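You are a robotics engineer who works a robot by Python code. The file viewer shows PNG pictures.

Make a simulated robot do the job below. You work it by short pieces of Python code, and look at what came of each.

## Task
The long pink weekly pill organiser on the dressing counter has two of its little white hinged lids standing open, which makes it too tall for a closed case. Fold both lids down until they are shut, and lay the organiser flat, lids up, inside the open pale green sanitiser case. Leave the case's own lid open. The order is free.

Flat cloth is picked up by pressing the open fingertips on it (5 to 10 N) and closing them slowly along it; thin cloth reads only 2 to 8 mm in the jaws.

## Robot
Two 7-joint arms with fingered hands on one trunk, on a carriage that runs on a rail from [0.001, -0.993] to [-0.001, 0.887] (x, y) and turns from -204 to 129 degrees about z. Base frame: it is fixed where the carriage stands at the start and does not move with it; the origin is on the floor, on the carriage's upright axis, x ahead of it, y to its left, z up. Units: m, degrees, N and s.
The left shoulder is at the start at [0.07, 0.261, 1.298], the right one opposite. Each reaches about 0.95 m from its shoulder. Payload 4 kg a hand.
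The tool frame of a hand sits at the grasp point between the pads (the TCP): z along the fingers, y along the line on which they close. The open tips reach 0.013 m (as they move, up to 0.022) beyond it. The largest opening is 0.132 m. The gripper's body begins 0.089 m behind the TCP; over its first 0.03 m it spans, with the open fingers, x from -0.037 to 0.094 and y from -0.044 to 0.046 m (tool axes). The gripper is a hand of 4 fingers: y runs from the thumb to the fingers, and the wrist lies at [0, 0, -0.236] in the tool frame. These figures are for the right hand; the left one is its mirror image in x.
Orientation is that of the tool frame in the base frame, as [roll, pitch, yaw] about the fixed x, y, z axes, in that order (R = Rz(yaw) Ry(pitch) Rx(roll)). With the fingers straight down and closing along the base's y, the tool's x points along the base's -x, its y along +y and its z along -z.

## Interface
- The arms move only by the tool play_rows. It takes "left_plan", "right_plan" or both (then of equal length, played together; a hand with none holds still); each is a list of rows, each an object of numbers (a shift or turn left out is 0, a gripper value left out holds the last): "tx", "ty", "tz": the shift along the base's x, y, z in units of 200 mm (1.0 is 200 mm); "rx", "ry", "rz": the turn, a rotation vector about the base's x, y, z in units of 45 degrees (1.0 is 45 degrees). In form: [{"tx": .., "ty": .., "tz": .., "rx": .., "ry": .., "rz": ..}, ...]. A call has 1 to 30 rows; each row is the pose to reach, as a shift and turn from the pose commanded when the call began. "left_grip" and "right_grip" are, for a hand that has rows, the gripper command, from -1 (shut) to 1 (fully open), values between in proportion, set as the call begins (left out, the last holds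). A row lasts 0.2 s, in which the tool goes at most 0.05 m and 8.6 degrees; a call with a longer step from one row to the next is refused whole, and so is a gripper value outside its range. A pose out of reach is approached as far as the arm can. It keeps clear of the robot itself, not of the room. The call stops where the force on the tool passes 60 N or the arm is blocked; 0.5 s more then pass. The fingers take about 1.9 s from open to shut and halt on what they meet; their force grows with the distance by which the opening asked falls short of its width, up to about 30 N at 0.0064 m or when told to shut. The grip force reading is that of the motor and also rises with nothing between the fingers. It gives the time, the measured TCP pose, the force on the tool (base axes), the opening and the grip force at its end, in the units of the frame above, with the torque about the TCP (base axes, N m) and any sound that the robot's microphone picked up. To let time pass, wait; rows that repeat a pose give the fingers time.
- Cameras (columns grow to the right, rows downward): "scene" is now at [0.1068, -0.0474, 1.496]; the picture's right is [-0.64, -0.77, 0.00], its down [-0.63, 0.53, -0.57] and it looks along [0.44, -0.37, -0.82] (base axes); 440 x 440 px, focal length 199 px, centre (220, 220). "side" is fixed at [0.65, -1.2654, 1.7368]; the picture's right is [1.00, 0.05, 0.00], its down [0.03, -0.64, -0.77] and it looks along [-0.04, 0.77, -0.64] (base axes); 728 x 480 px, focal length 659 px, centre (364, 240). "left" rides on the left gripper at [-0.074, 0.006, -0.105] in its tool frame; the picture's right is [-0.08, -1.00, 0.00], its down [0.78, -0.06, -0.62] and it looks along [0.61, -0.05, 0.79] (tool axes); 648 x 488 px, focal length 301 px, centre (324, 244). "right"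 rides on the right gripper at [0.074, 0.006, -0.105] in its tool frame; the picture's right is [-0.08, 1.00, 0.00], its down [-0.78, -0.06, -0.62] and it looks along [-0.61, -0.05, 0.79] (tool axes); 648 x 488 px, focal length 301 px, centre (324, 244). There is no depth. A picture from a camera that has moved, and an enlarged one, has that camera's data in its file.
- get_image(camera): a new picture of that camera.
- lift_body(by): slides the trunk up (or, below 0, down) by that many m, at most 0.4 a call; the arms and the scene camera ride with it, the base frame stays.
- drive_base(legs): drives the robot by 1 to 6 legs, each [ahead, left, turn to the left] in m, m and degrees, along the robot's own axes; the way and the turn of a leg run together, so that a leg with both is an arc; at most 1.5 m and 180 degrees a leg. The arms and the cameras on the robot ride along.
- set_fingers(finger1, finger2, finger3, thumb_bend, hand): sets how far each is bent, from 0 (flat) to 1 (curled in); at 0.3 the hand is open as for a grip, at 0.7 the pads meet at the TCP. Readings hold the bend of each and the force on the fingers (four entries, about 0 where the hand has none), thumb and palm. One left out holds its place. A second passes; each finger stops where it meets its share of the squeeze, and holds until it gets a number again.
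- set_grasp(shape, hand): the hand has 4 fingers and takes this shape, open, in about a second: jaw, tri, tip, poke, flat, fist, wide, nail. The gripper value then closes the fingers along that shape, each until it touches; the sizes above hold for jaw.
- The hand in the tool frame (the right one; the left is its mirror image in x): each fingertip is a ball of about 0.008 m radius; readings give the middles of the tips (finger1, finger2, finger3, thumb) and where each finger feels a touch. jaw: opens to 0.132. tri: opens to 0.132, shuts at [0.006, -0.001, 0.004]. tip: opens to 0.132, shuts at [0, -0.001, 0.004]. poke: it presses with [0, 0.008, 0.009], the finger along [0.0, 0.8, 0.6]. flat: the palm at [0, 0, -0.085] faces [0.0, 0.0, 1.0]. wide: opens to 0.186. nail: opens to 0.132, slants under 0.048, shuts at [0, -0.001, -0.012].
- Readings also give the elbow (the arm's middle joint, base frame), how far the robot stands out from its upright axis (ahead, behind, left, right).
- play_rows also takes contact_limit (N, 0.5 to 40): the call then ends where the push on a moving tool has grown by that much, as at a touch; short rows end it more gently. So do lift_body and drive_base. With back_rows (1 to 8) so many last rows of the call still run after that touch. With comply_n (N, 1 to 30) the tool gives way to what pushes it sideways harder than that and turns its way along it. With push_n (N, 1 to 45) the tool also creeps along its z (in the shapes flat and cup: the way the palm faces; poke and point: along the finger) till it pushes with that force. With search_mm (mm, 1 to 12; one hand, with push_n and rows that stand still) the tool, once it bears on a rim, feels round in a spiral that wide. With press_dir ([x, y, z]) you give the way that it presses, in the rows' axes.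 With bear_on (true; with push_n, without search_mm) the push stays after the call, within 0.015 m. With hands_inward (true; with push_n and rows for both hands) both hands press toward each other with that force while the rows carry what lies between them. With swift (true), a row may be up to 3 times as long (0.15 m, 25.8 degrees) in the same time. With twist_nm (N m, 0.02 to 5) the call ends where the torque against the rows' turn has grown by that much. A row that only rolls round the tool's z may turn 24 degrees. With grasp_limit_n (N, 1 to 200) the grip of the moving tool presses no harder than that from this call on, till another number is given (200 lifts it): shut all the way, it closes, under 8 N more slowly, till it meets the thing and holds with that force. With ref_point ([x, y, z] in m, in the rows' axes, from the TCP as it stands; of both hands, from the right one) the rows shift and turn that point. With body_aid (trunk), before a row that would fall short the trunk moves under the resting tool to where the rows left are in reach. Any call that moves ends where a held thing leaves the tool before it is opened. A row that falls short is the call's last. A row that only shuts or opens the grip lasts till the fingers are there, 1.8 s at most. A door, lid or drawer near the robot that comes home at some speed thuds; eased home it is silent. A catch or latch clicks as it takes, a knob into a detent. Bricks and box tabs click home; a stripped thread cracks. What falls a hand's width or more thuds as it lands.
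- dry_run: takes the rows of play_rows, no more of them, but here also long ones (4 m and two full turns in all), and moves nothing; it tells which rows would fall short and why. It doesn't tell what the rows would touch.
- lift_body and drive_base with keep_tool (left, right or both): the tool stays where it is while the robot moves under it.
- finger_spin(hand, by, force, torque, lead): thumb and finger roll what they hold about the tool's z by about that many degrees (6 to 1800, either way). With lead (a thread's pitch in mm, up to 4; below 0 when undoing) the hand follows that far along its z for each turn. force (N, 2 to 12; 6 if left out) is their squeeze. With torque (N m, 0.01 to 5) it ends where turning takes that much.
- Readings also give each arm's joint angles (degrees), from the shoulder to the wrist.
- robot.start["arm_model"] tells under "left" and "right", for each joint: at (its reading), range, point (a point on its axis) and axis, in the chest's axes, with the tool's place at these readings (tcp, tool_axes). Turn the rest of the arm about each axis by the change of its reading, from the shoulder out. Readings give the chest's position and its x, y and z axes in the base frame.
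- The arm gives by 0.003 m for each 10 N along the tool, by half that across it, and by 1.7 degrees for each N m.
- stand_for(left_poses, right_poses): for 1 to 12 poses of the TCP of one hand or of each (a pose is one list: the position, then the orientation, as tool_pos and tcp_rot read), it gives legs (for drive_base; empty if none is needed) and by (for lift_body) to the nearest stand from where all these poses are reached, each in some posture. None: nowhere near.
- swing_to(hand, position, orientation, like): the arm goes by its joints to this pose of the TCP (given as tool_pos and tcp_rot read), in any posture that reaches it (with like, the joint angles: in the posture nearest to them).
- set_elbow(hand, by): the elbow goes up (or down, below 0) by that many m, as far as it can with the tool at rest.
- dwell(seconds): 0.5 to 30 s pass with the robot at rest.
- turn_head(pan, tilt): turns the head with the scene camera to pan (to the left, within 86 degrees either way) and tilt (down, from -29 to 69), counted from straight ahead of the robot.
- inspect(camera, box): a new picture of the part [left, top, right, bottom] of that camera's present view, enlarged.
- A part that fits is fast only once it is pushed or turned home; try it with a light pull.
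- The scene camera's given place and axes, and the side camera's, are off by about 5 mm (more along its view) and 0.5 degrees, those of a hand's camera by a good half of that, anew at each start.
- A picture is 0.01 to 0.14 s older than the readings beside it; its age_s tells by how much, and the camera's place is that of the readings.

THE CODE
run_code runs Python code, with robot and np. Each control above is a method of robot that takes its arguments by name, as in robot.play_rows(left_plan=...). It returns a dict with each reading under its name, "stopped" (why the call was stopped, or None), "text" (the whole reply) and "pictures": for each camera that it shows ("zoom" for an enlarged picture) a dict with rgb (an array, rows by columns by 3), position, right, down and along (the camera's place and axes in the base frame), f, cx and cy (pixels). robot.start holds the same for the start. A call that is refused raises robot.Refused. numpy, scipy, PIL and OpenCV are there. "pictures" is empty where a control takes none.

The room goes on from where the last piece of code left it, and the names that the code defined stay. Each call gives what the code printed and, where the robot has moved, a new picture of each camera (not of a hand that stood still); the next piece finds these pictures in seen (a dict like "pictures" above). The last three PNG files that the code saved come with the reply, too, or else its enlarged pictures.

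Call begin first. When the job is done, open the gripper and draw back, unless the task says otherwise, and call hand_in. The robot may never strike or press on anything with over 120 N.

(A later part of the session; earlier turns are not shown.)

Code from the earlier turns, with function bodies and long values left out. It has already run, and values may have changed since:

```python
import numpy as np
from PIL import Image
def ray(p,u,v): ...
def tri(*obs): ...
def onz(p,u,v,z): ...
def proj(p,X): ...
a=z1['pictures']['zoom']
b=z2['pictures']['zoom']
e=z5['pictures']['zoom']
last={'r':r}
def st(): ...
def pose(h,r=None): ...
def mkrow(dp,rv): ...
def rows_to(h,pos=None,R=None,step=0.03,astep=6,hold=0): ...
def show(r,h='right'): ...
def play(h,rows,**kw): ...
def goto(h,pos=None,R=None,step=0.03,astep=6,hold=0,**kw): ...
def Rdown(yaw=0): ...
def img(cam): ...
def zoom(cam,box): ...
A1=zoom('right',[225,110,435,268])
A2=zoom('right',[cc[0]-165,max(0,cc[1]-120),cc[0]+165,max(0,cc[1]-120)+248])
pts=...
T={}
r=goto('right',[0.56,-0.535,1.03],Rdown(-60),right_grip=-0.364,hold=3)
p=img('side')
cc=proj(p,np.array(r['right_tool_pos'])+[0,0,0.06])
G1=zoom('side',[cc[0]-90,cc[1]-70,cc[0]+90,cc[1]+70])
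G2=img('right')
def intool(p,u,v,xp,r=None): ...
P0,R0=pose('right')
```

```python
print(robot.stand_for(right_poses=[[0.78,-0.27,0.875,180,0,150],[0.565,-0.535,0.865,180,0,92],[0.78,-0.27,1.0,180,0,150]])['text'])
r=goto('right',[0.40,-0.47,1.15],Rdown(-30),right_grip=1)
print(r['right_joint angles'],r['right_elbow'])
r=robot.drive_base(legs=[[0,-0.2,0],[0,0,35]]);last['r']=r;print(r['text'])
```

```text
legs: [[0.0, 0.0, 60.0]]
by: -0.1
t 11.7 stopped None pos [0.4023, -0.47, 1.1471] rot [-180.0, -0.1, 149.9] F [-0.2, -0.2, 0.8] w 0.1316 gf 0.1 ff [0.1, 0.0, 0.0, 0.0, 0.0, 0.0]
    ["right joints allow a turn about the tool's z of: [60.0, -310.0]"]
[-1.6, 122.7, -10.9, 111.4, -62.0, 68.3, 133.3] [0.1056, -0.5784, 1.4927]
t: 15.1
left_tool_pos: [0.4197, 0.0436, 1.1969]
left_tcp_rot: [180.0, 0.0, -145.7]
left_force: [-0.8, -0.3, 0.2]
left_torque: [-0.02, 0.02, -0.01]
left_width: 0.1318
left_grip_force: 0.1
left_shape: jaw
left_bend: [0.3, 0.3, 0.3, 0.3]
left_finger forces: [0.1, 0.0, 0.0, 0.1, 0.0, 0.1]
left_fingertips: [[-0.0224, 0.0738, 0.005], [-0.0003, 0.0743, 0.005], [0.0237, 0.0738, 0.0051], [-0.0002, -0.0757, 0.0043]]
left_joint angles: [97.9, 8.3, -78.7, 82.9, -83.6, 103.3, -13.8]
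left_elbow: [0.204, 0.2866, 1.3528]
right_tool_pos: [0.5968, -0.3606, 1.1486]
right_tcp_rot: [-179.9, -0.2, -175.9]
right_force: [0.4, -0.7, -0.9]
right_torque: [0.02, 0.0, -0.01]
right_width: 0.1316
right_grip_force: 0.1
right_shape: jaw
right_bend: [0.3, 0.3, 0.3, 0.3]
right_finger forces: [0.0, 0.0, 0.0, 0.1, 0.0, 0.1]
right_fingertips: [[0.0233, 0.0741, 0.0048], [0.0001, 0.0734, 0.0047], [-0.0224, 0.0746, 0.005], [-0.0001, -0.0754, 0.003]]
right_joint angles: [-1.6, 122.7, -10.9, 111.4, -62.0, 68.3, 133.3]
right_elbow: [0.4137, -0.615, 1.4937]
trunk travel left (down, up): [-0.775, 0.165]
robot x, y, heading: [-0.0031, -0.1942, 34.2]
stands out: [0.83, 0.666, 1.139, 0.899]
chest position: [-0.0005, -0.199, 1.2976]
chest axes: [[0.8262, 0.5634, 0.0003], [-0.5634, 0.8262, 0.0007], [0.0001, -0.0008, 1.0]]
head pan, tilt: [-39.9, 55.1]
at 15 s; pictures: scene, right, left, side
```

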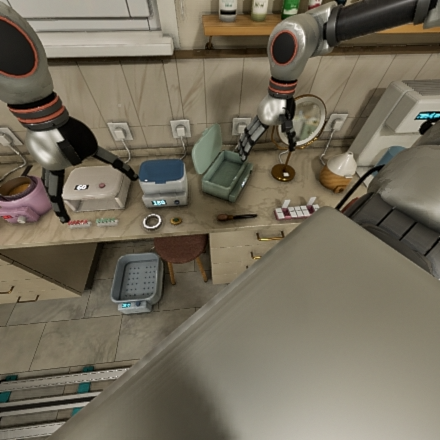

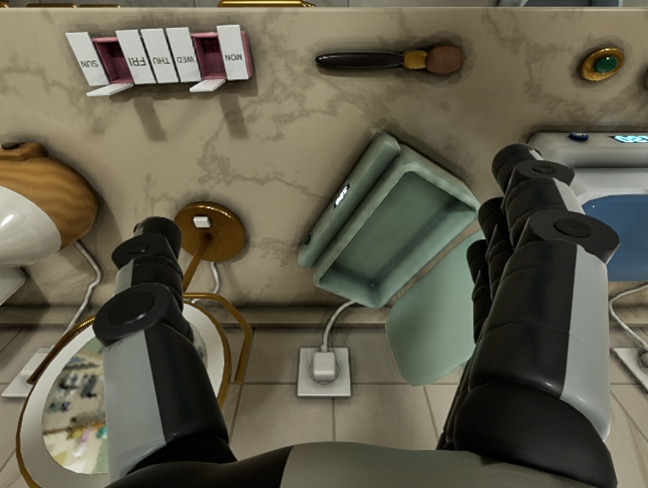

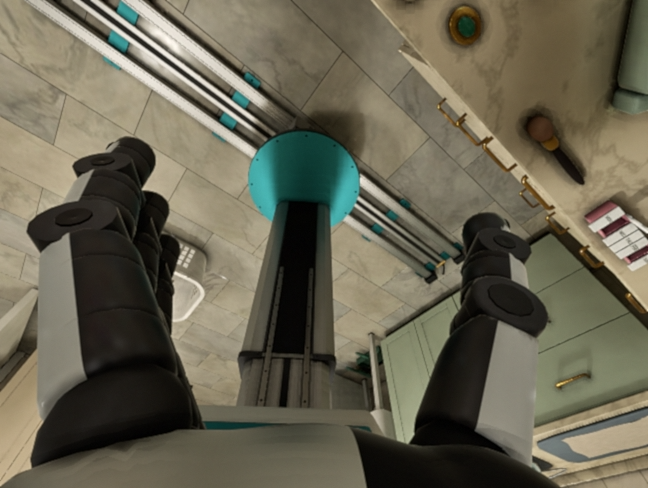

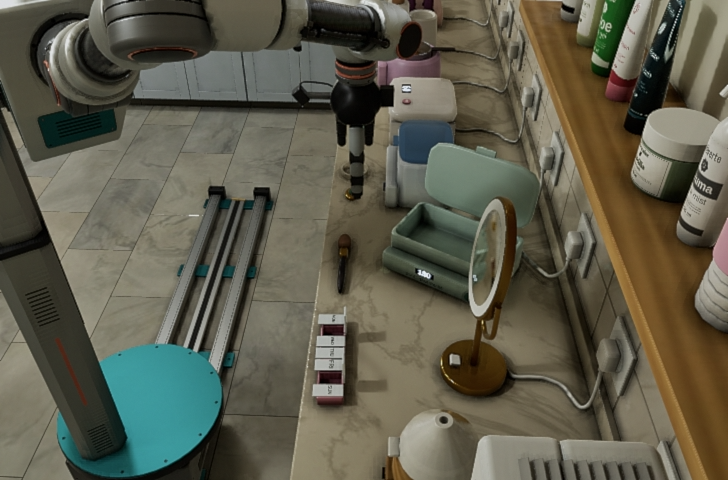

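```python
sc=seen['scene'];sd=seen['side']
o,d1=ray(sd,520,0);o,d2=ray(sd,700,478);n=np.cross(d1,d2)
for uv in [(207,24),(240,24),(207,35)]:
    o2,d_=ray(sc,*uv);print('shelf',o2+d_*((o-o2)@n)/(d_@n))
C0=zoom('right',[280,110,520,330])
r=goto('right',[0.62,-0.20,1.10],Rdown(-30),hold=2)
print(r['right_joint angles'],r['right_elbow'])
f=img('right');cc=proj(f,[0.78,-0.27,0.91]);print(cc)
C1=zoom('right',[cc[0]-150,cc[1]-113,cc[0]+150,cc[1]+113])
```

```text
shelf [ 0.8513 -0.2145  1.3586]
shelf [ 0.8522 -0.3042  1.3567]
shelf [ 0.8645 -0.2139  1.3337]
t 17.1 stopped None pos [0.6208, -0.1994, 1.0985] rot [179.8, 0.2, 150.1] F [-0.4, 0.5, -0.2] w 0.1316 gf 0.0 ff [0.0, 0.1, 0.0, 0.1, 0.1, 0.0]
    ["right joints allow a turn about the tool's z of: [0.0, -360.0]"]
[-35.0, 144.3, 8.0, 103.1, -46.3, 50.1, 172.8] [0.4902, -0.437, 1.529]
[347.0377 254.9869]
at 17 s; pictures: scene, right, side, 031_zoom.png, 034_zoom.png
```

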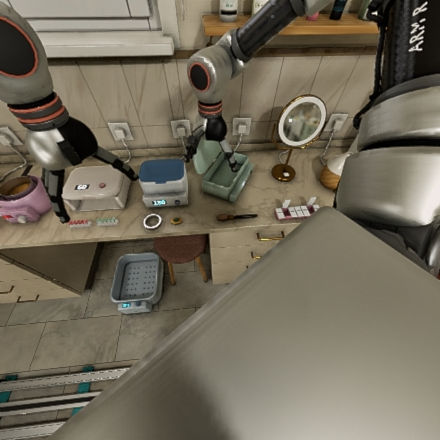

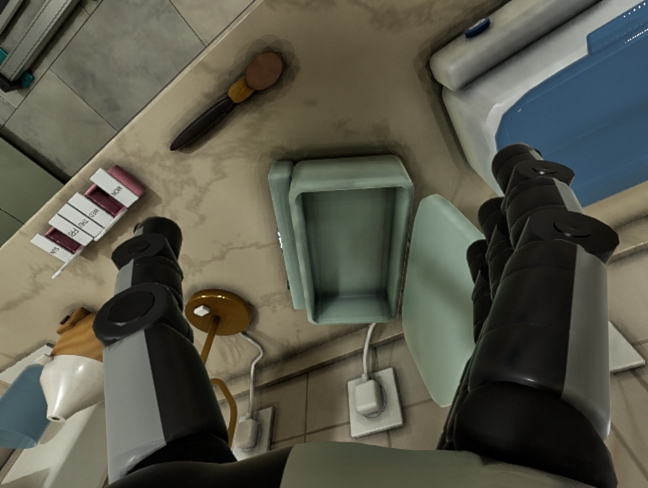

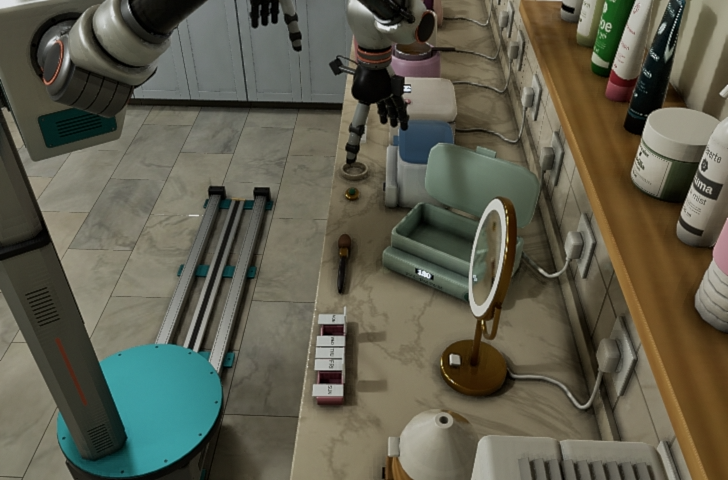

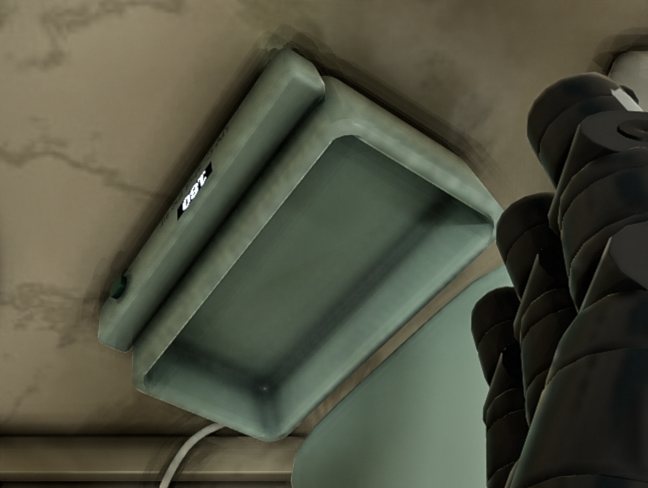

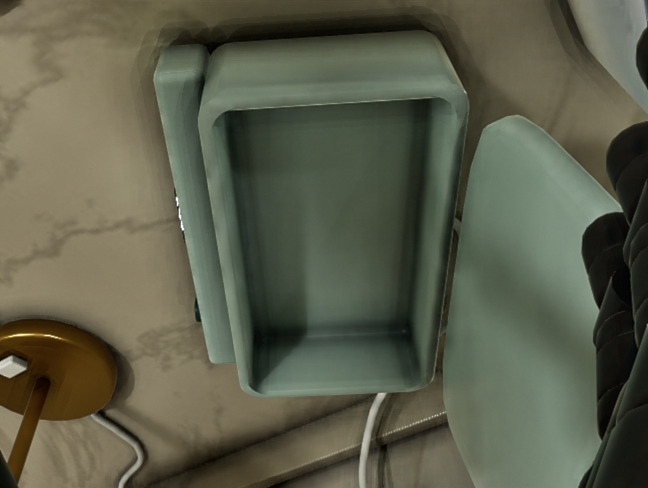

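```python
ang=np.radians(-30);U=np.array([np.cos(ang),np.sin(ang),0]);V=np.array([-np.sin(ang),np.cos(ang),0]);Cc=np.array([0.78,-0.27,0])
def uv(X): return np.array([(X-Cc)@U,(X-Cc)@V])
E={'near':[(C1,230,110),(C1,440,97),(C0,358,137),(C0,485,218)],
'front':[(C1,214,125),(C1,250,385),(C0,333,140),(C0,147,375)],
'lid':[(C1,459,120),(C1,421,380),(C0,490,235),(C0,285,430)],
'far':[(C1,262,393),(C1,412,389),(C0,150,393),(C0,255,437)]}
for z in (0.92,0.925,0.93):
    print(z)
    for k,v in E.items(): print('  ',k,[uv(onz(*o,z)) for o in v])
x,e_=tri((C0,265,389),(C1,404,333),(e,305,387));print('floor corner',x,e_,uv(x))
x,e_=tri((C0,265,389),(C1,404,333));print('floor corner',x,e_,uv(x))
for p_,n_ in ((C0,'C0'),(C1,'C1')):
    im=p_['rgb'].astype(float);im=np.clip((im/255)**0.75*300,0,255).astype(np.uint8)
    Image.fromarray(im).resize((1296,976),Image.LANCZOS).save(n_+'.png')
```

```text
0.92
   near [array([-0.0989, -0.0436]), array([-0.0982,  0.0578]), array([-0.1013, -0.0393]), array([-0.0988,  0.0569])]
   front [array([-0.0913, -0.0525]), array([ 0.113 , -0.0547]), array([-0.0934, -0.0497]), array([ 0.1071, -0.0506])]
   lid [array([-0.0848,  0.0682]), array([0.1168, 0.0625]), array([-0.092 ,  0.0682]), array([0.1062, 0.0664])]
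   far [array([ 0.1225, -0.0472]), array([0.1262, 0.0569]), array([ 0.1216, -0.0401]), array([0.1237, 0.0516])]
0.925
   near [array([-0.1016, -0.043 ]), array([-0.1009,  0.0566]), array([-0.1025, -0.0418]), array([-0.1   ,  0.0529])]
   front [array([-0.0941, -0.0517]), array([ 0.1066, -0.0539]), array([-0.0947, -0.0521]), array([ 0.1028, -0.0529])]
   lid [array([-0.0878,  0.0668]), array([0.1103, 0.0612]), array([-0.0933,  0.0641]), array([0.1018, 0.0623])]
   far [array([ 0.1159, -0.0466]), array([0.1195, 0.0557]), array([ 0.117 , -0.0426]), array([0.1191, 0.0477])]
0.93
   near [array([-0.1043, -0.0425]), array([-0.1035,  0.0554]), array([-0.1036, -0.0443]), array([-0.1012,  0.0489])]
   front [array([-0.0969, -0.051 ]), array([ 0.1002, -0.0532]), array([-0.096 , -0.0544]), array([ 0.0985, -0.0553])]
   lid [array([-0.0907,  0.0654]), array([0.1038, 0.0599]), array([-0.0946,  0.0599]), array([0.0975, 0.0582])]
   far [array([ 0.1093, -0.0459]), array([0.1129, 0.0545]), array([ 0.1125, -0.0451]), array([0.1145, 0.0438])]
floor corner [ 0.9025 -0.276   0.8823] [0.0013510010156767447, 0.0011917788635729789, 0.0003077788555119129] [0.109 0.056]
floor corner [ 0.9016 -0.2758  0.883 ] [0.0012446055234102053, 0.001244605523410282] [0.1082 0.0558]
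at 17 s; pictures: C0.png, C1.png
```

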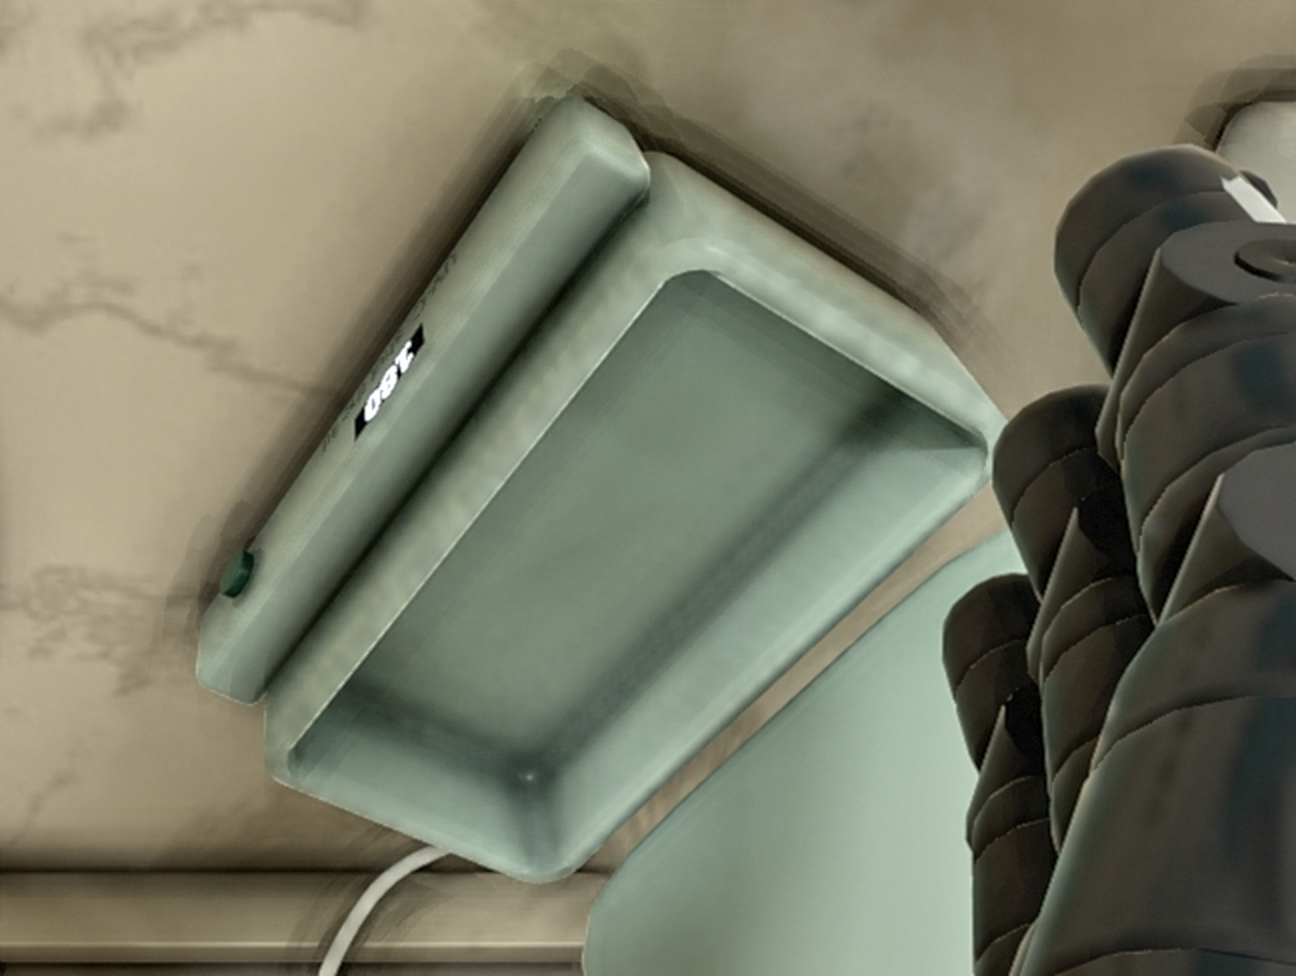

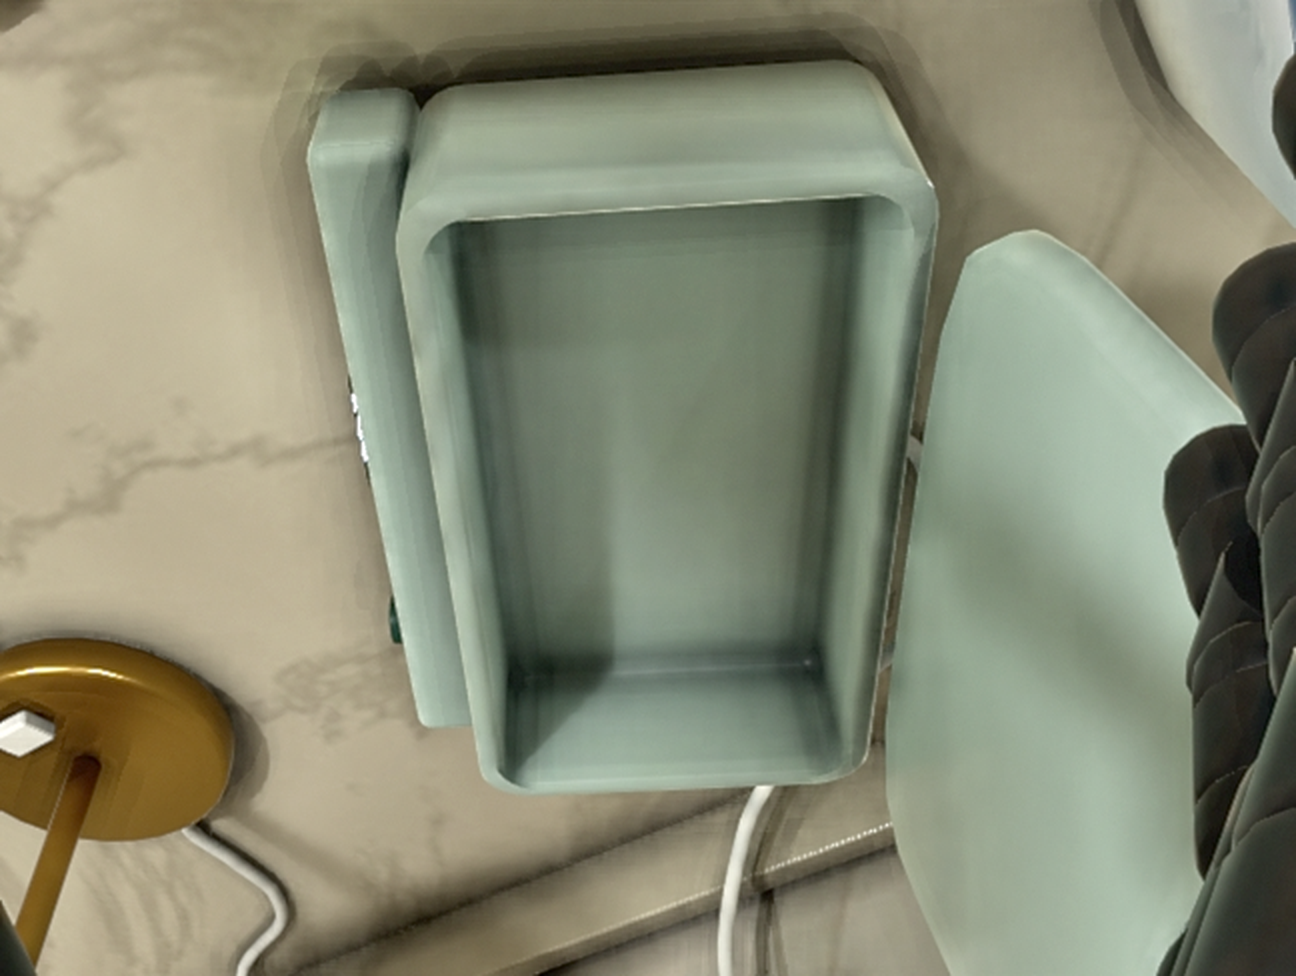

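```python
rows=rows_to('right',[0.52,-0.50,1.07],Rdown(92),hold=1)
dr=robot.dry_run(right_plan=rows);print(dr['text'])
r=play('right',rows,right_grip=0.25)
print(r['right_joint angles'],r['right_elbow'])
```

```text
every row is in reach
right fingertips at the last pose, as now bent (base frame): [[0.447, -0.525, 1.065], [0.446, -0.502, 1.065], [0.445, -0.479, 1.065], [0.596, -0.497, 1.067]]
t 21.9 stopped None pos [0.5194, -0.499, 1.0716] rot [-179.8, 0.1, -88.2] F [0.2, 0.4, 0.1] w 0.0812 gf 0.1 ff [0.0, 0.1, 0.1, 0.0, 0.0, 0.0]
    ["right joints allow a turn about the tool's z of: [170.0, -210.0]"]
[33.2, 126.8, -60.1, 122.9, -72.5, 57.8, 32.5] [0.3, -0.6883, 1.4778]
at 22 s; pictures: scene, right, side
```

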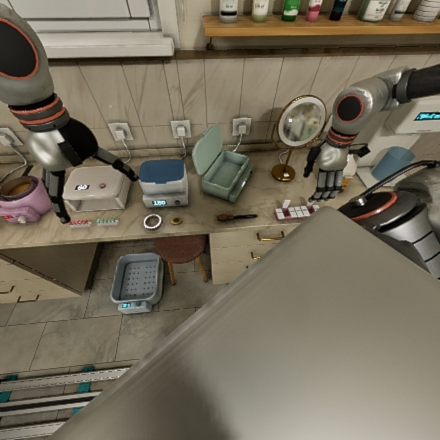

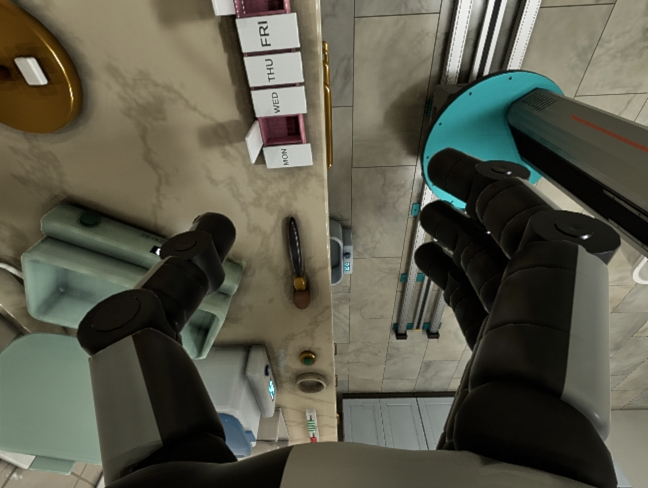

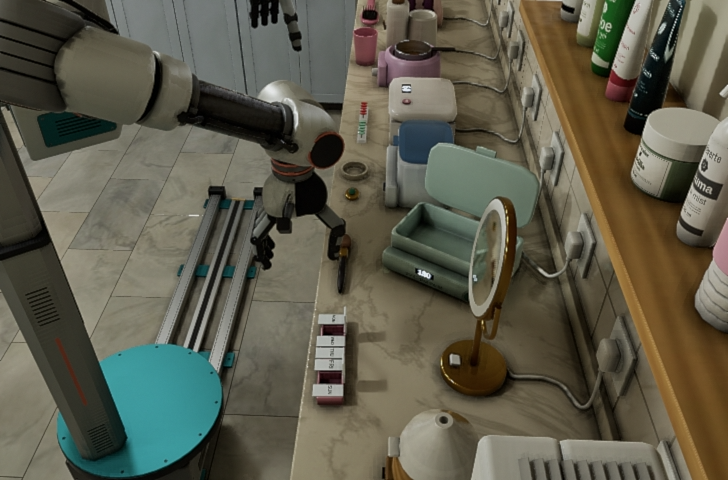

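```python
def tipw(i,r=None):
    r=r or st();P0,R0=pose('right',r);return P0+R0.apply(r['right_fingertips'][i])
def thumb_to(X,R=None,**kw):
    R=R or Rdown(92)
    return goto('right',np.array(X)-R.apply(st()['right_fingertips'][3]),R,**kw)
r=thumb_to([0.607,-0.582,0.97],hold=2);print(tipw(3))
f=img('right')
B1=zoom('right',[150,50,400,238])
import cv2
def overlay(p,pts,name,scale=2):
    im=np.clip((p['rgb'].astype(float)/255)**0.8*270,0,255).astype(np.uint8)
    im=cv2.resize(im,None,fx=scale,fy=scale,interpolation=cv2.INTER_CUBIC)
    for X in pts:
        q=proj(p,X)*scale;cv2.circle(im,(int(round(q[0])),int(round(q[1]))),3,(0,255,0),-1)
    Image.fromarray(im).save(name)
overlay(B1,list(T.values())+[tipw(3)],'o1.png')
```

```text
t 23.6 stopped None pos [0.5531, -0.5816, 0.9719] rot [179.7, -0.2, -87.9] F [-0.4, 0.5, 0.2] w 0.0812 gf 0.2 ff [0.0, 0.1, 0.0, 0.1, 0.1, 0.0]
    ["right joints allow a turn about the tool's z of: [280.0, -190.0]"]
[ 0.6045 -0.5801  0.9668]
at 24 s; pictures: scene, right, side, o1.png
```

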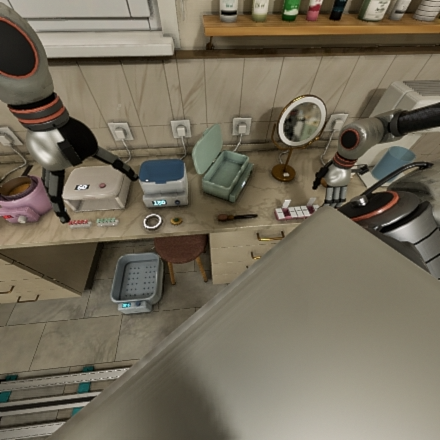

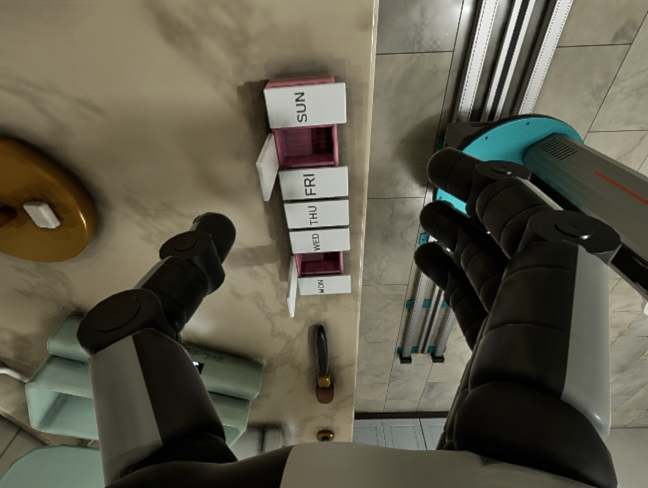

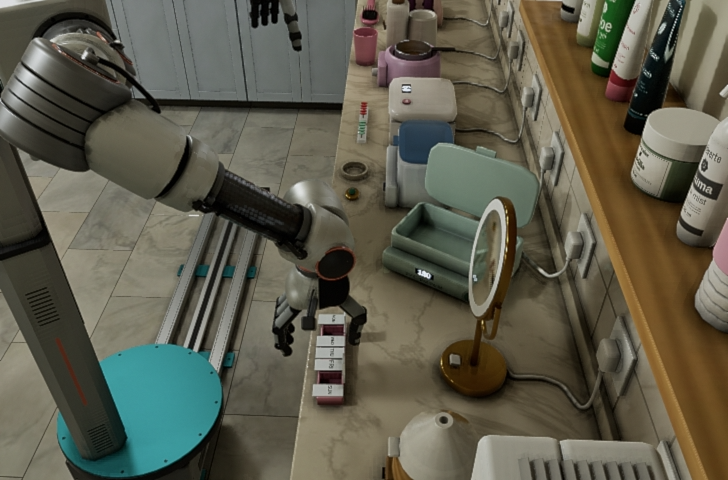

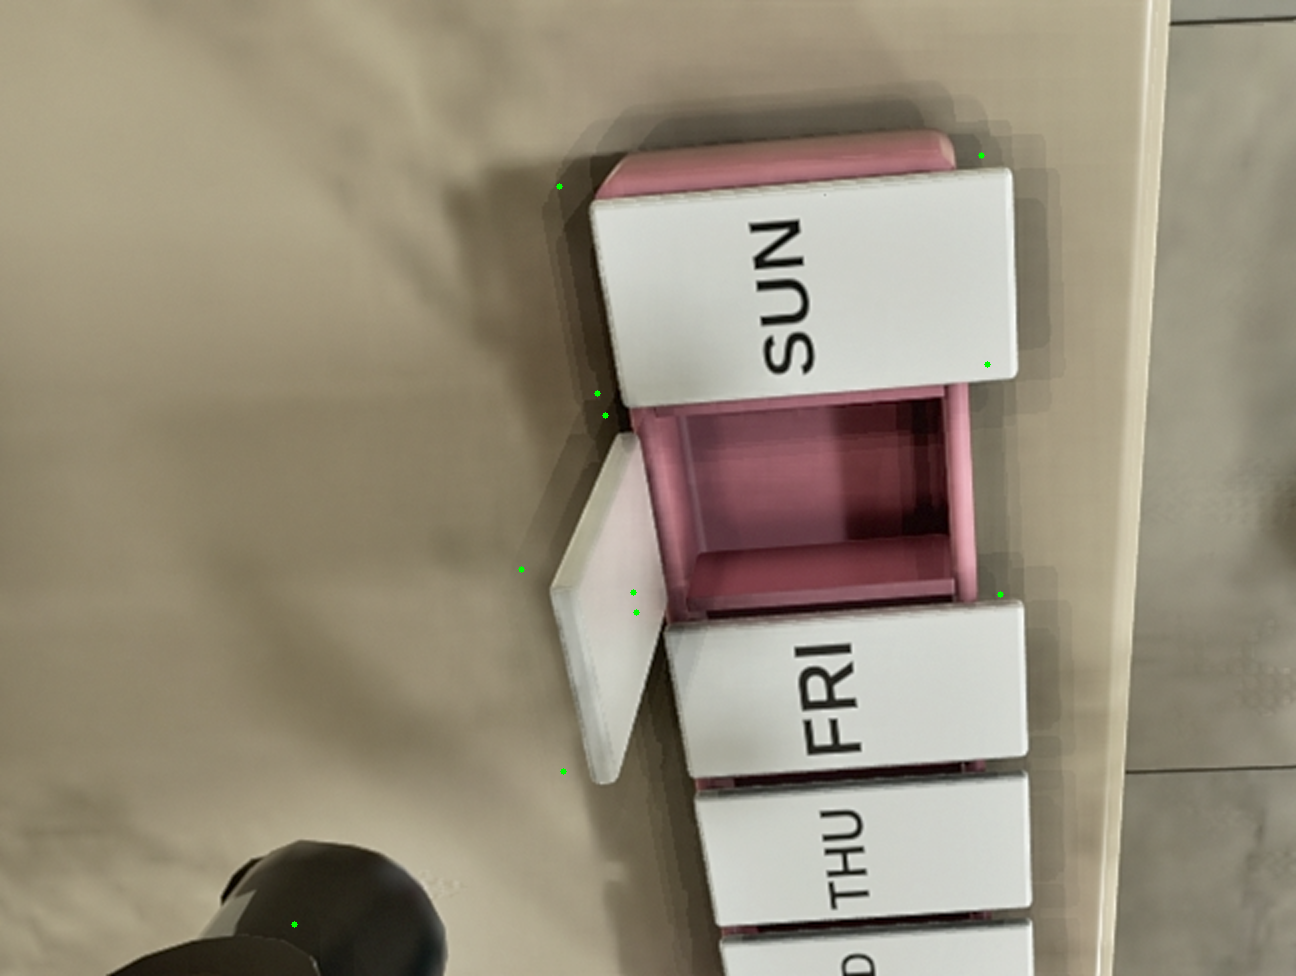

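```python
r=thumb_to([0.604,-0.5825,0.921],step=0.012,hold=2);print(tipw(3))
s0=zoom('side',[280,290,400,420])
B2=img('right')
r=thumb_to([0.587,-0.583,0.921],step=0.003,hold=2);print(tipw(3))
s1=zoom('side',[280,290,400,420])
B3=img('right')
Image.fromarray(np.hstack([s0['rgb'][:,150:550],s1['rgb'][:,150:550]])).save('cmp.png')
Image.fromarray(np.hstack([B2['rgb'],B3['rgb']])).save('cmp2.png')
```

```text
t 25.2 stopped None pos [0.5556, -0.5851, 0.9275] rot [-179.9, -0.3, -87.7] F [0.1, -0.2, 0.1] w 0.0812 gf 0.1 ff [0.0, 0.0, 0.0, 0.1, 0.0, 0.1]
    ["right joints allow a turn about the tool's z of: [290.0, -190.0]"]
[ 0.607  -0.5835  0.9228]
t 27.1 stopped None pos [0.5347, -0.5862, 0.9264] rot [-179.8, 0.2, -88.2] F [0.0, -0.3, -1.4] w 0.0812 gf 0.1 ff [0.1, 0.0, 0.0, 0.0, 0.0, 0.0]
    ["right joints allow a turn about the tool's z of: [290.0, -190.0]"]
[ 0.5861 -0.585   0.9218]
at 27 s; pictures: scene, right, side, cmp.png, cmp2.png
```

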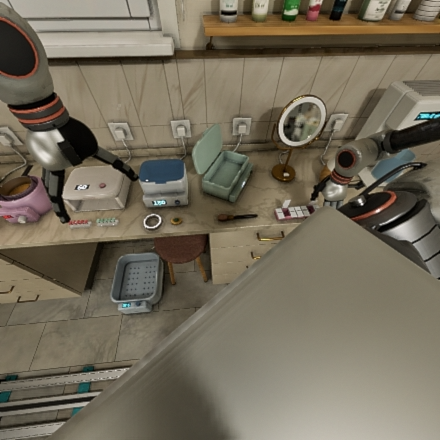

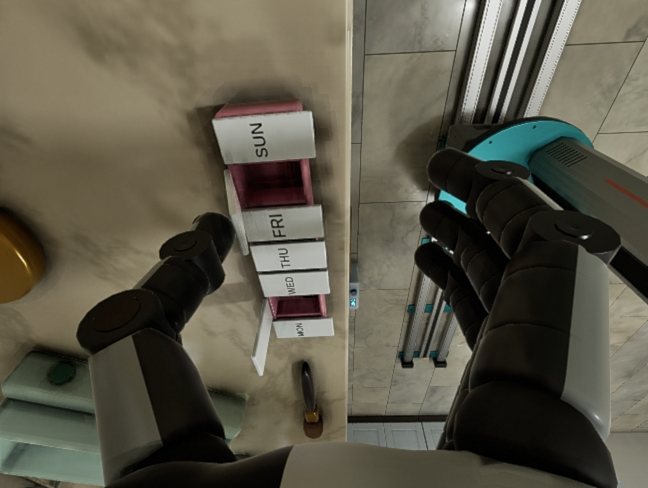

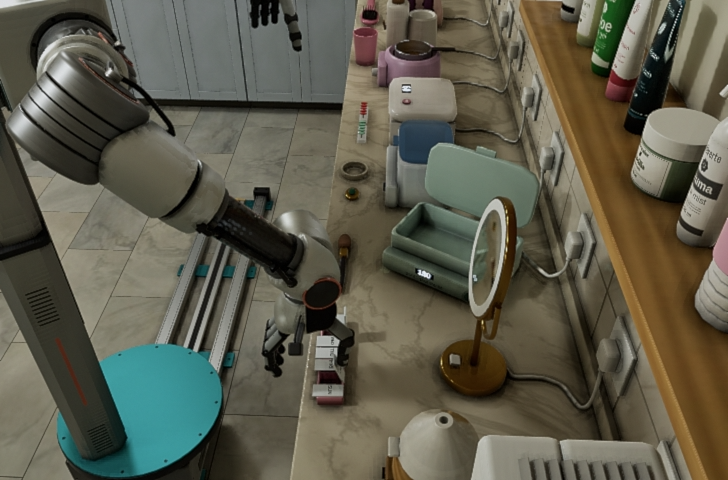

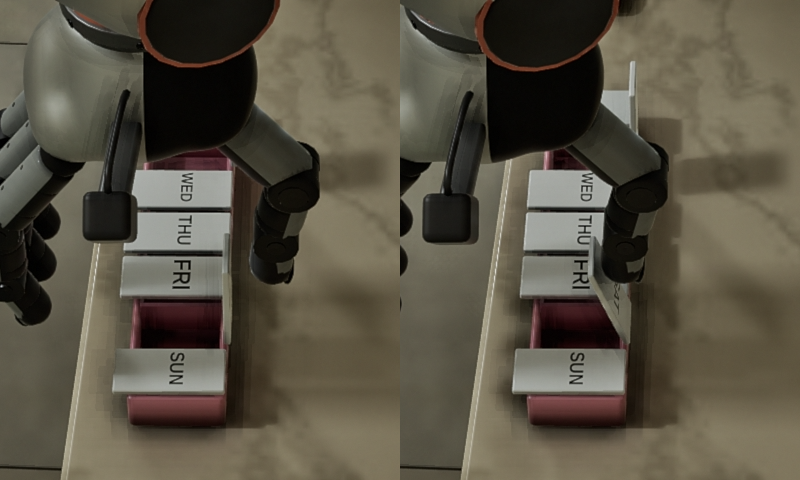

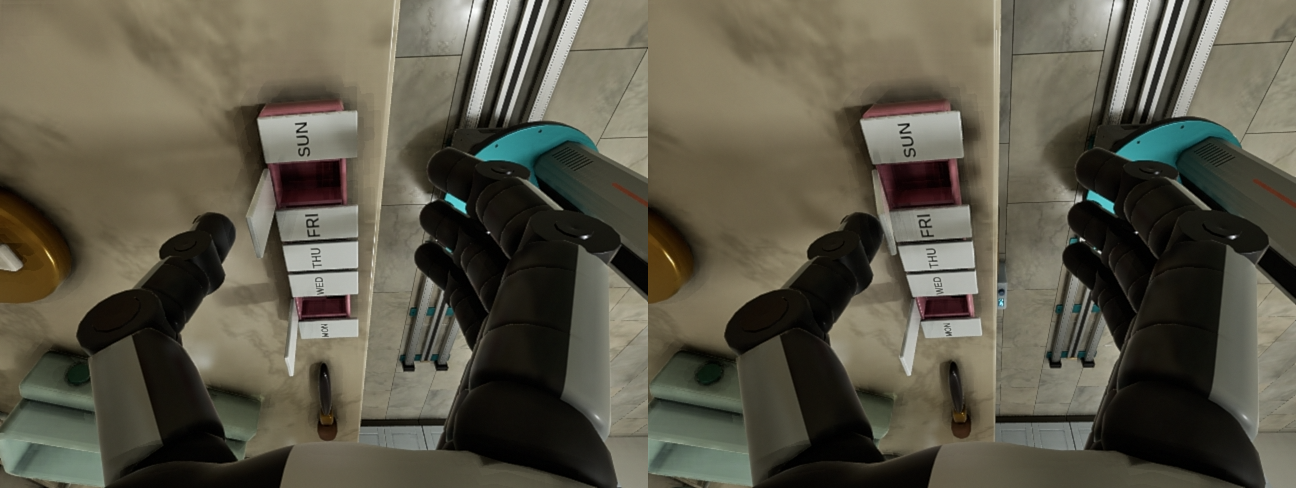

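```python
def arc_rows(H,y,ths,rhos):
    t0=tipw(3);rows=[]
    for th,rho in zip(ths,rhos):
        t=np.radians(th)
        X=np.array([H[0]-rho*np.cos(t)+0.009*np.sin(t), y-0.038*rho*np.cos(t), H[1]+rho*np.sin(t)+0.009*np.cos(t)])
        rows.append(mkrow(X-t0,[0,0,0]))
    return rows
rows=arc_rows((0.587,0.880),-0.5825,np.linspace(72,14,16),np.linspace(0.041,0.034,16))
r=play('right',rows+[rows[-1]]*2,contact_limit=4);print(tipw(3))
s2=zoom('side',[280,290,400,420])
B4=zoom('right',[130,130,390,326])
```

```text
t 30.9 stopped None pos [0.5042, -0.5843, 0.9007] rot [-179.9, 0.2, -88.2] F [0.7, 0.1, 0.7] w 0.0812 gf 0.0 ff [0.0, 0.0, 0.0, 0.1, 0.0, 0.0]
    ["right joints allow a turn about the tool's z of: [290.0, -190.0]"]
[ 0.5556 -0.5831  0.896 ]
at 31 s; pictures: scene, right, side, 051_zoom.png, 052_zoom.png
```

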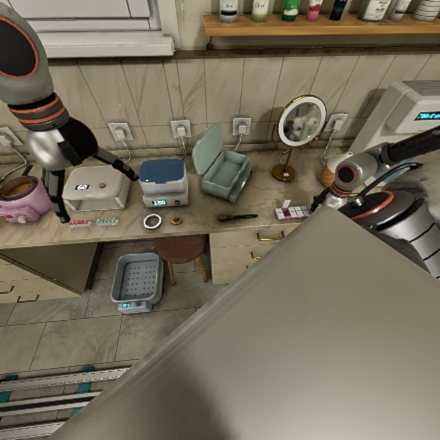

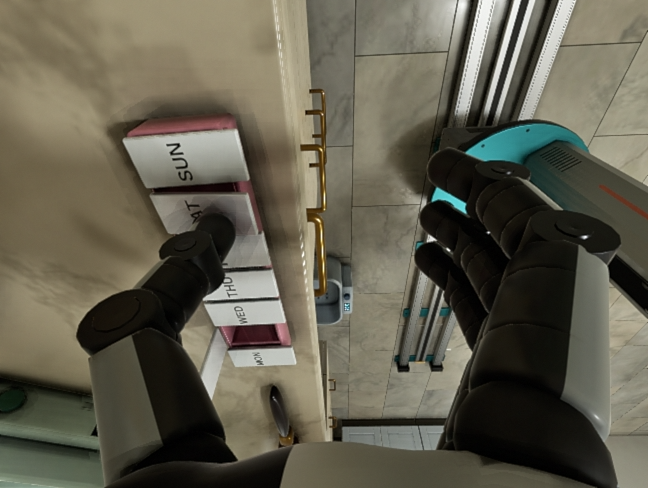

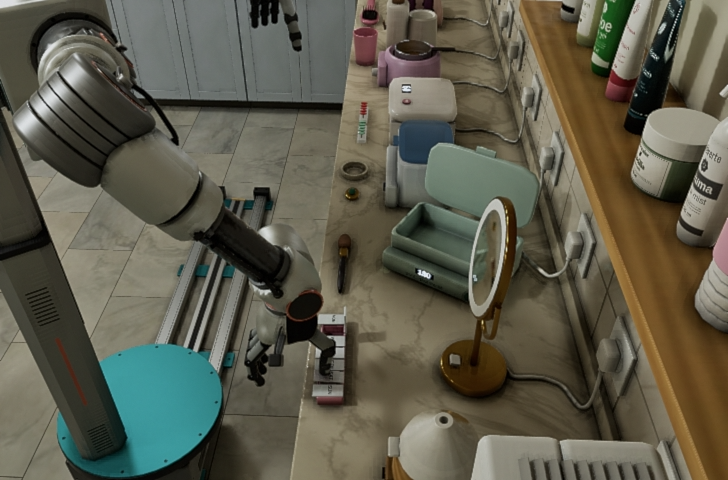

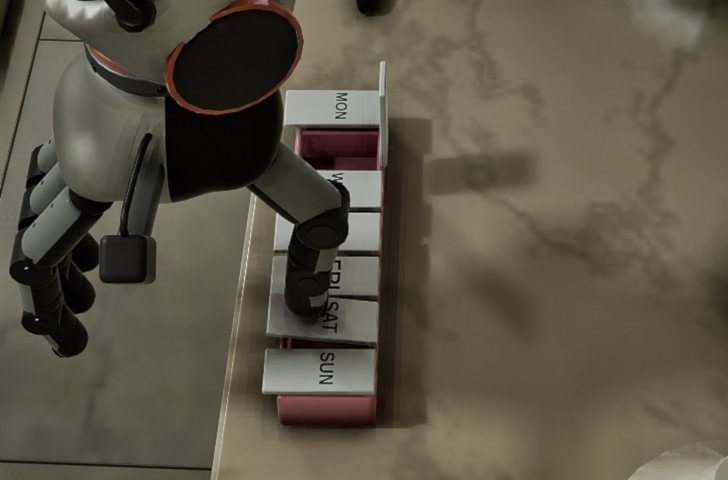

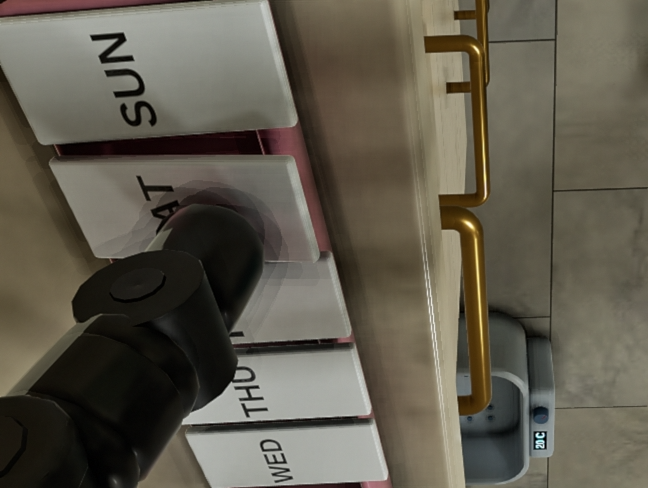

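```python
rows=[mkrow([0,0,-0.0008*(i+1)],[0,0,0]) for i in range(16)]
r=play('right',rows,contact_limit=4);print(tipw(3));print(r['text'][-900:])
s3=zoom('side',[280,290,400,420])
B5=zoom('right',[130,130,390,326])
```

```text
t 33.4 stopped stopped in row 10 (right hand): the force on the tool changed by as much as was asked; the commanded pose now lies on the row's line, as far along as the tool got pos [0.5049, -0.5846, 0.897] rot [-179.8, 0.2, -88.2] F [-0.3, -1.0, 1.0] w 0.0811 gf 0.0 ff [0.0, 0.0, 0.0, 0.0, 0.6, 0.0]
    ["right joints allow a turn about the tool's z of: [290.0, -190.0]", 'heard: click', "stopped in row 10 (right hand): the force on the tool changed by as much as was asked; the commanded pose now lies on the row's line, as far along as the tool got", 'right_touch: [-, -, -, [0.0033, -0.0562, 0.0138]]']
[ 0.5563 -0.5834  0.8924]
bend: [0.45, 0.45, 0.45, 0.46]
right_finger forces: [0.0, 0.0, 0.0, 0.0, 0.6, 0.0]
right_fingertips: [[0.0228, 0.0489, 0.0047], [-0.0001, 0.0493, 0.0044], [-0.0224, 0.049, 0.0055], [0.0004, -0.0514, 0.0048]]
right_touch: [-, -, -, [0.0033, -0.0562, 0.0138]]
right_joint angles: [30.4, 114.2, -86.9, 110.0, -82.3, 33.1, 24.9]
right_elbow: [0.3526, -0.7016, 1.4066]
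right joints allow a turn about the tool's z of: [290.0, -190.0]
trunk travel left (down, up): [-0.775, 0.165]
robot x, y, heading: [-0.0031, -0.1942, 34.2]
stands out: [0.83, 0.667, 1.139, 0.899]
chest position: [-0.0002, -0.1977, 1.2976]
chest axes: [[0.8259, 0.5639, 0.0001], [-0.5639, 0.8259, -0.0001], [-0.0002, 0.0001, 1.0]]
head pan, tilt: [-39.8, 55.1]
heard: click
stopped in row 10 (right hand): the force on the tool changed by as much as was asked; the commanded pose now lies on the row's line, as far along as the tool got
at 33 s; pictures: scene, right, side, 055_zoom.png, 056_zoom.png
```

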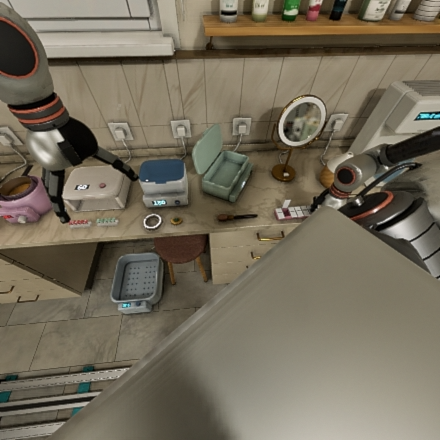

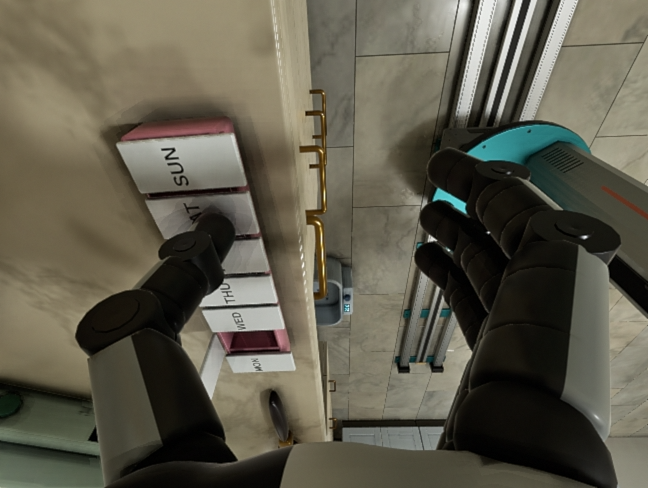

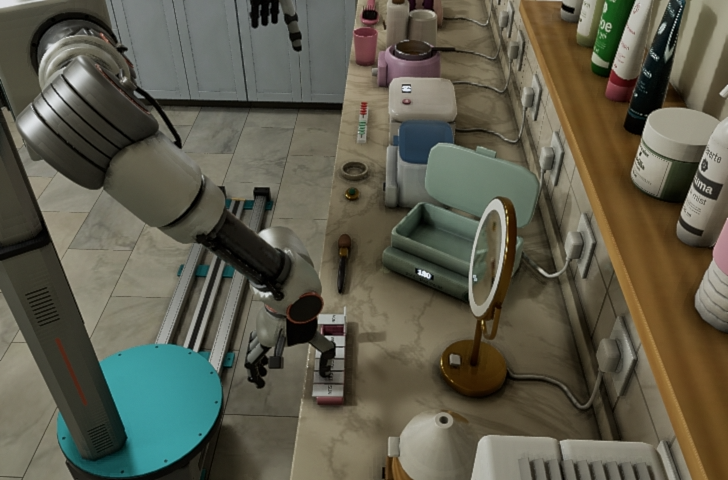

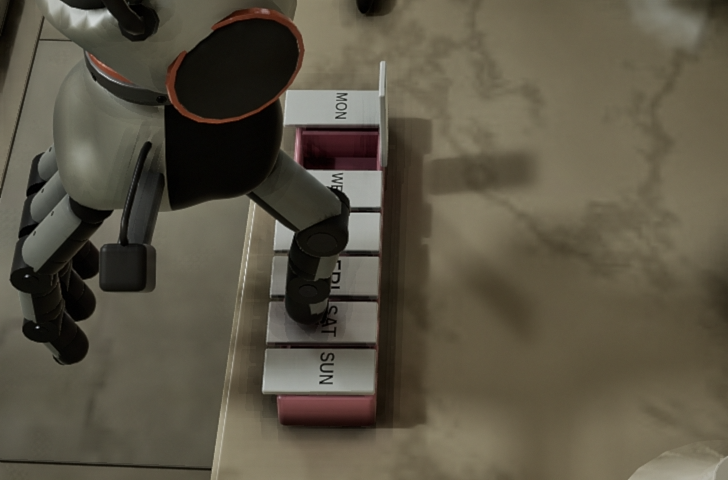

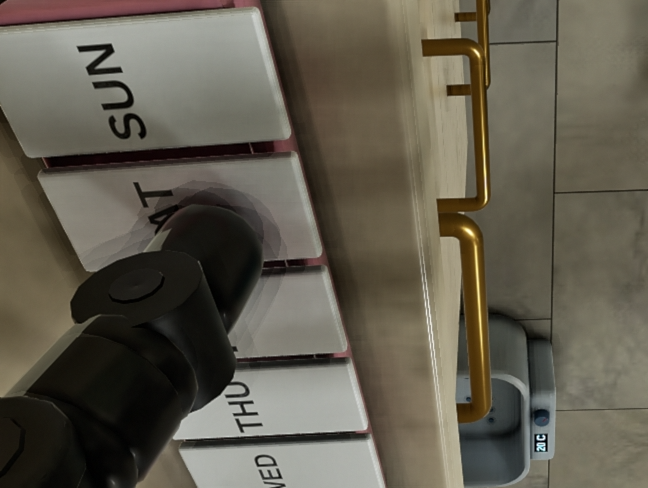

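```python
r=thumb_to([0.5565,-0.583,0.955],step=0.012)
r=thumb_to([0.604,-0.480,0.955],step=0.02,hold=1);print(tipw(3))
B6=img('right')
r=thumb_to([0.601,-0.479,0.922],step=0.01,hold=2);print(tipw(3))
s4=zoom('side',[280,290,400,420])
B7=zoom('right',[130,60,390,256])
```

```text
t 35.6 stopped None pos [0.5037, -0.5843, 0.9563] rot [179.7, 0.2, -88.3] F [0.6, -0.6, 0.6] w 0.0811 gf 0.0 ff [0.0, 0.0, 0.0, 0.0, 0.0, 0.0]
    ["right joints allow a turn about the tool's z of: [290.0, -190.0]"]
t 37.4 stopped None pos [0.5542, -0.4795, 0.9626] rot [-179.8, 0.0, -87.8] F [-0.2, -0.8, -0.3] w 0.0811 gf 0.0 ff [0.0, 0.0, 0.1, 0.0, 0.0, 0.0]
    ["right joints allow a turn about the tool's z of: [130.0, -210.0]"]
[ 0.6056 -0.4779  0.958 ]
t 38.6 stopped None pos [0.5492, -0.482, 0.9254] rot [-179.8, 0.1, -87.8] F [-0.6, 0.2, 0.5] w 0.0811 gf 0.0 ff [0.0, 0.0, 0.1, 0.0, 0.1, 0.0]
    ["right joints allow a turn about the tool's z of: [120.0, -210.0]"]
[ 0.6006 -0.4804  0.9208]
at 39 s; pictures: scene, right, side, 062_zoom.png, 063_zoom.png
```

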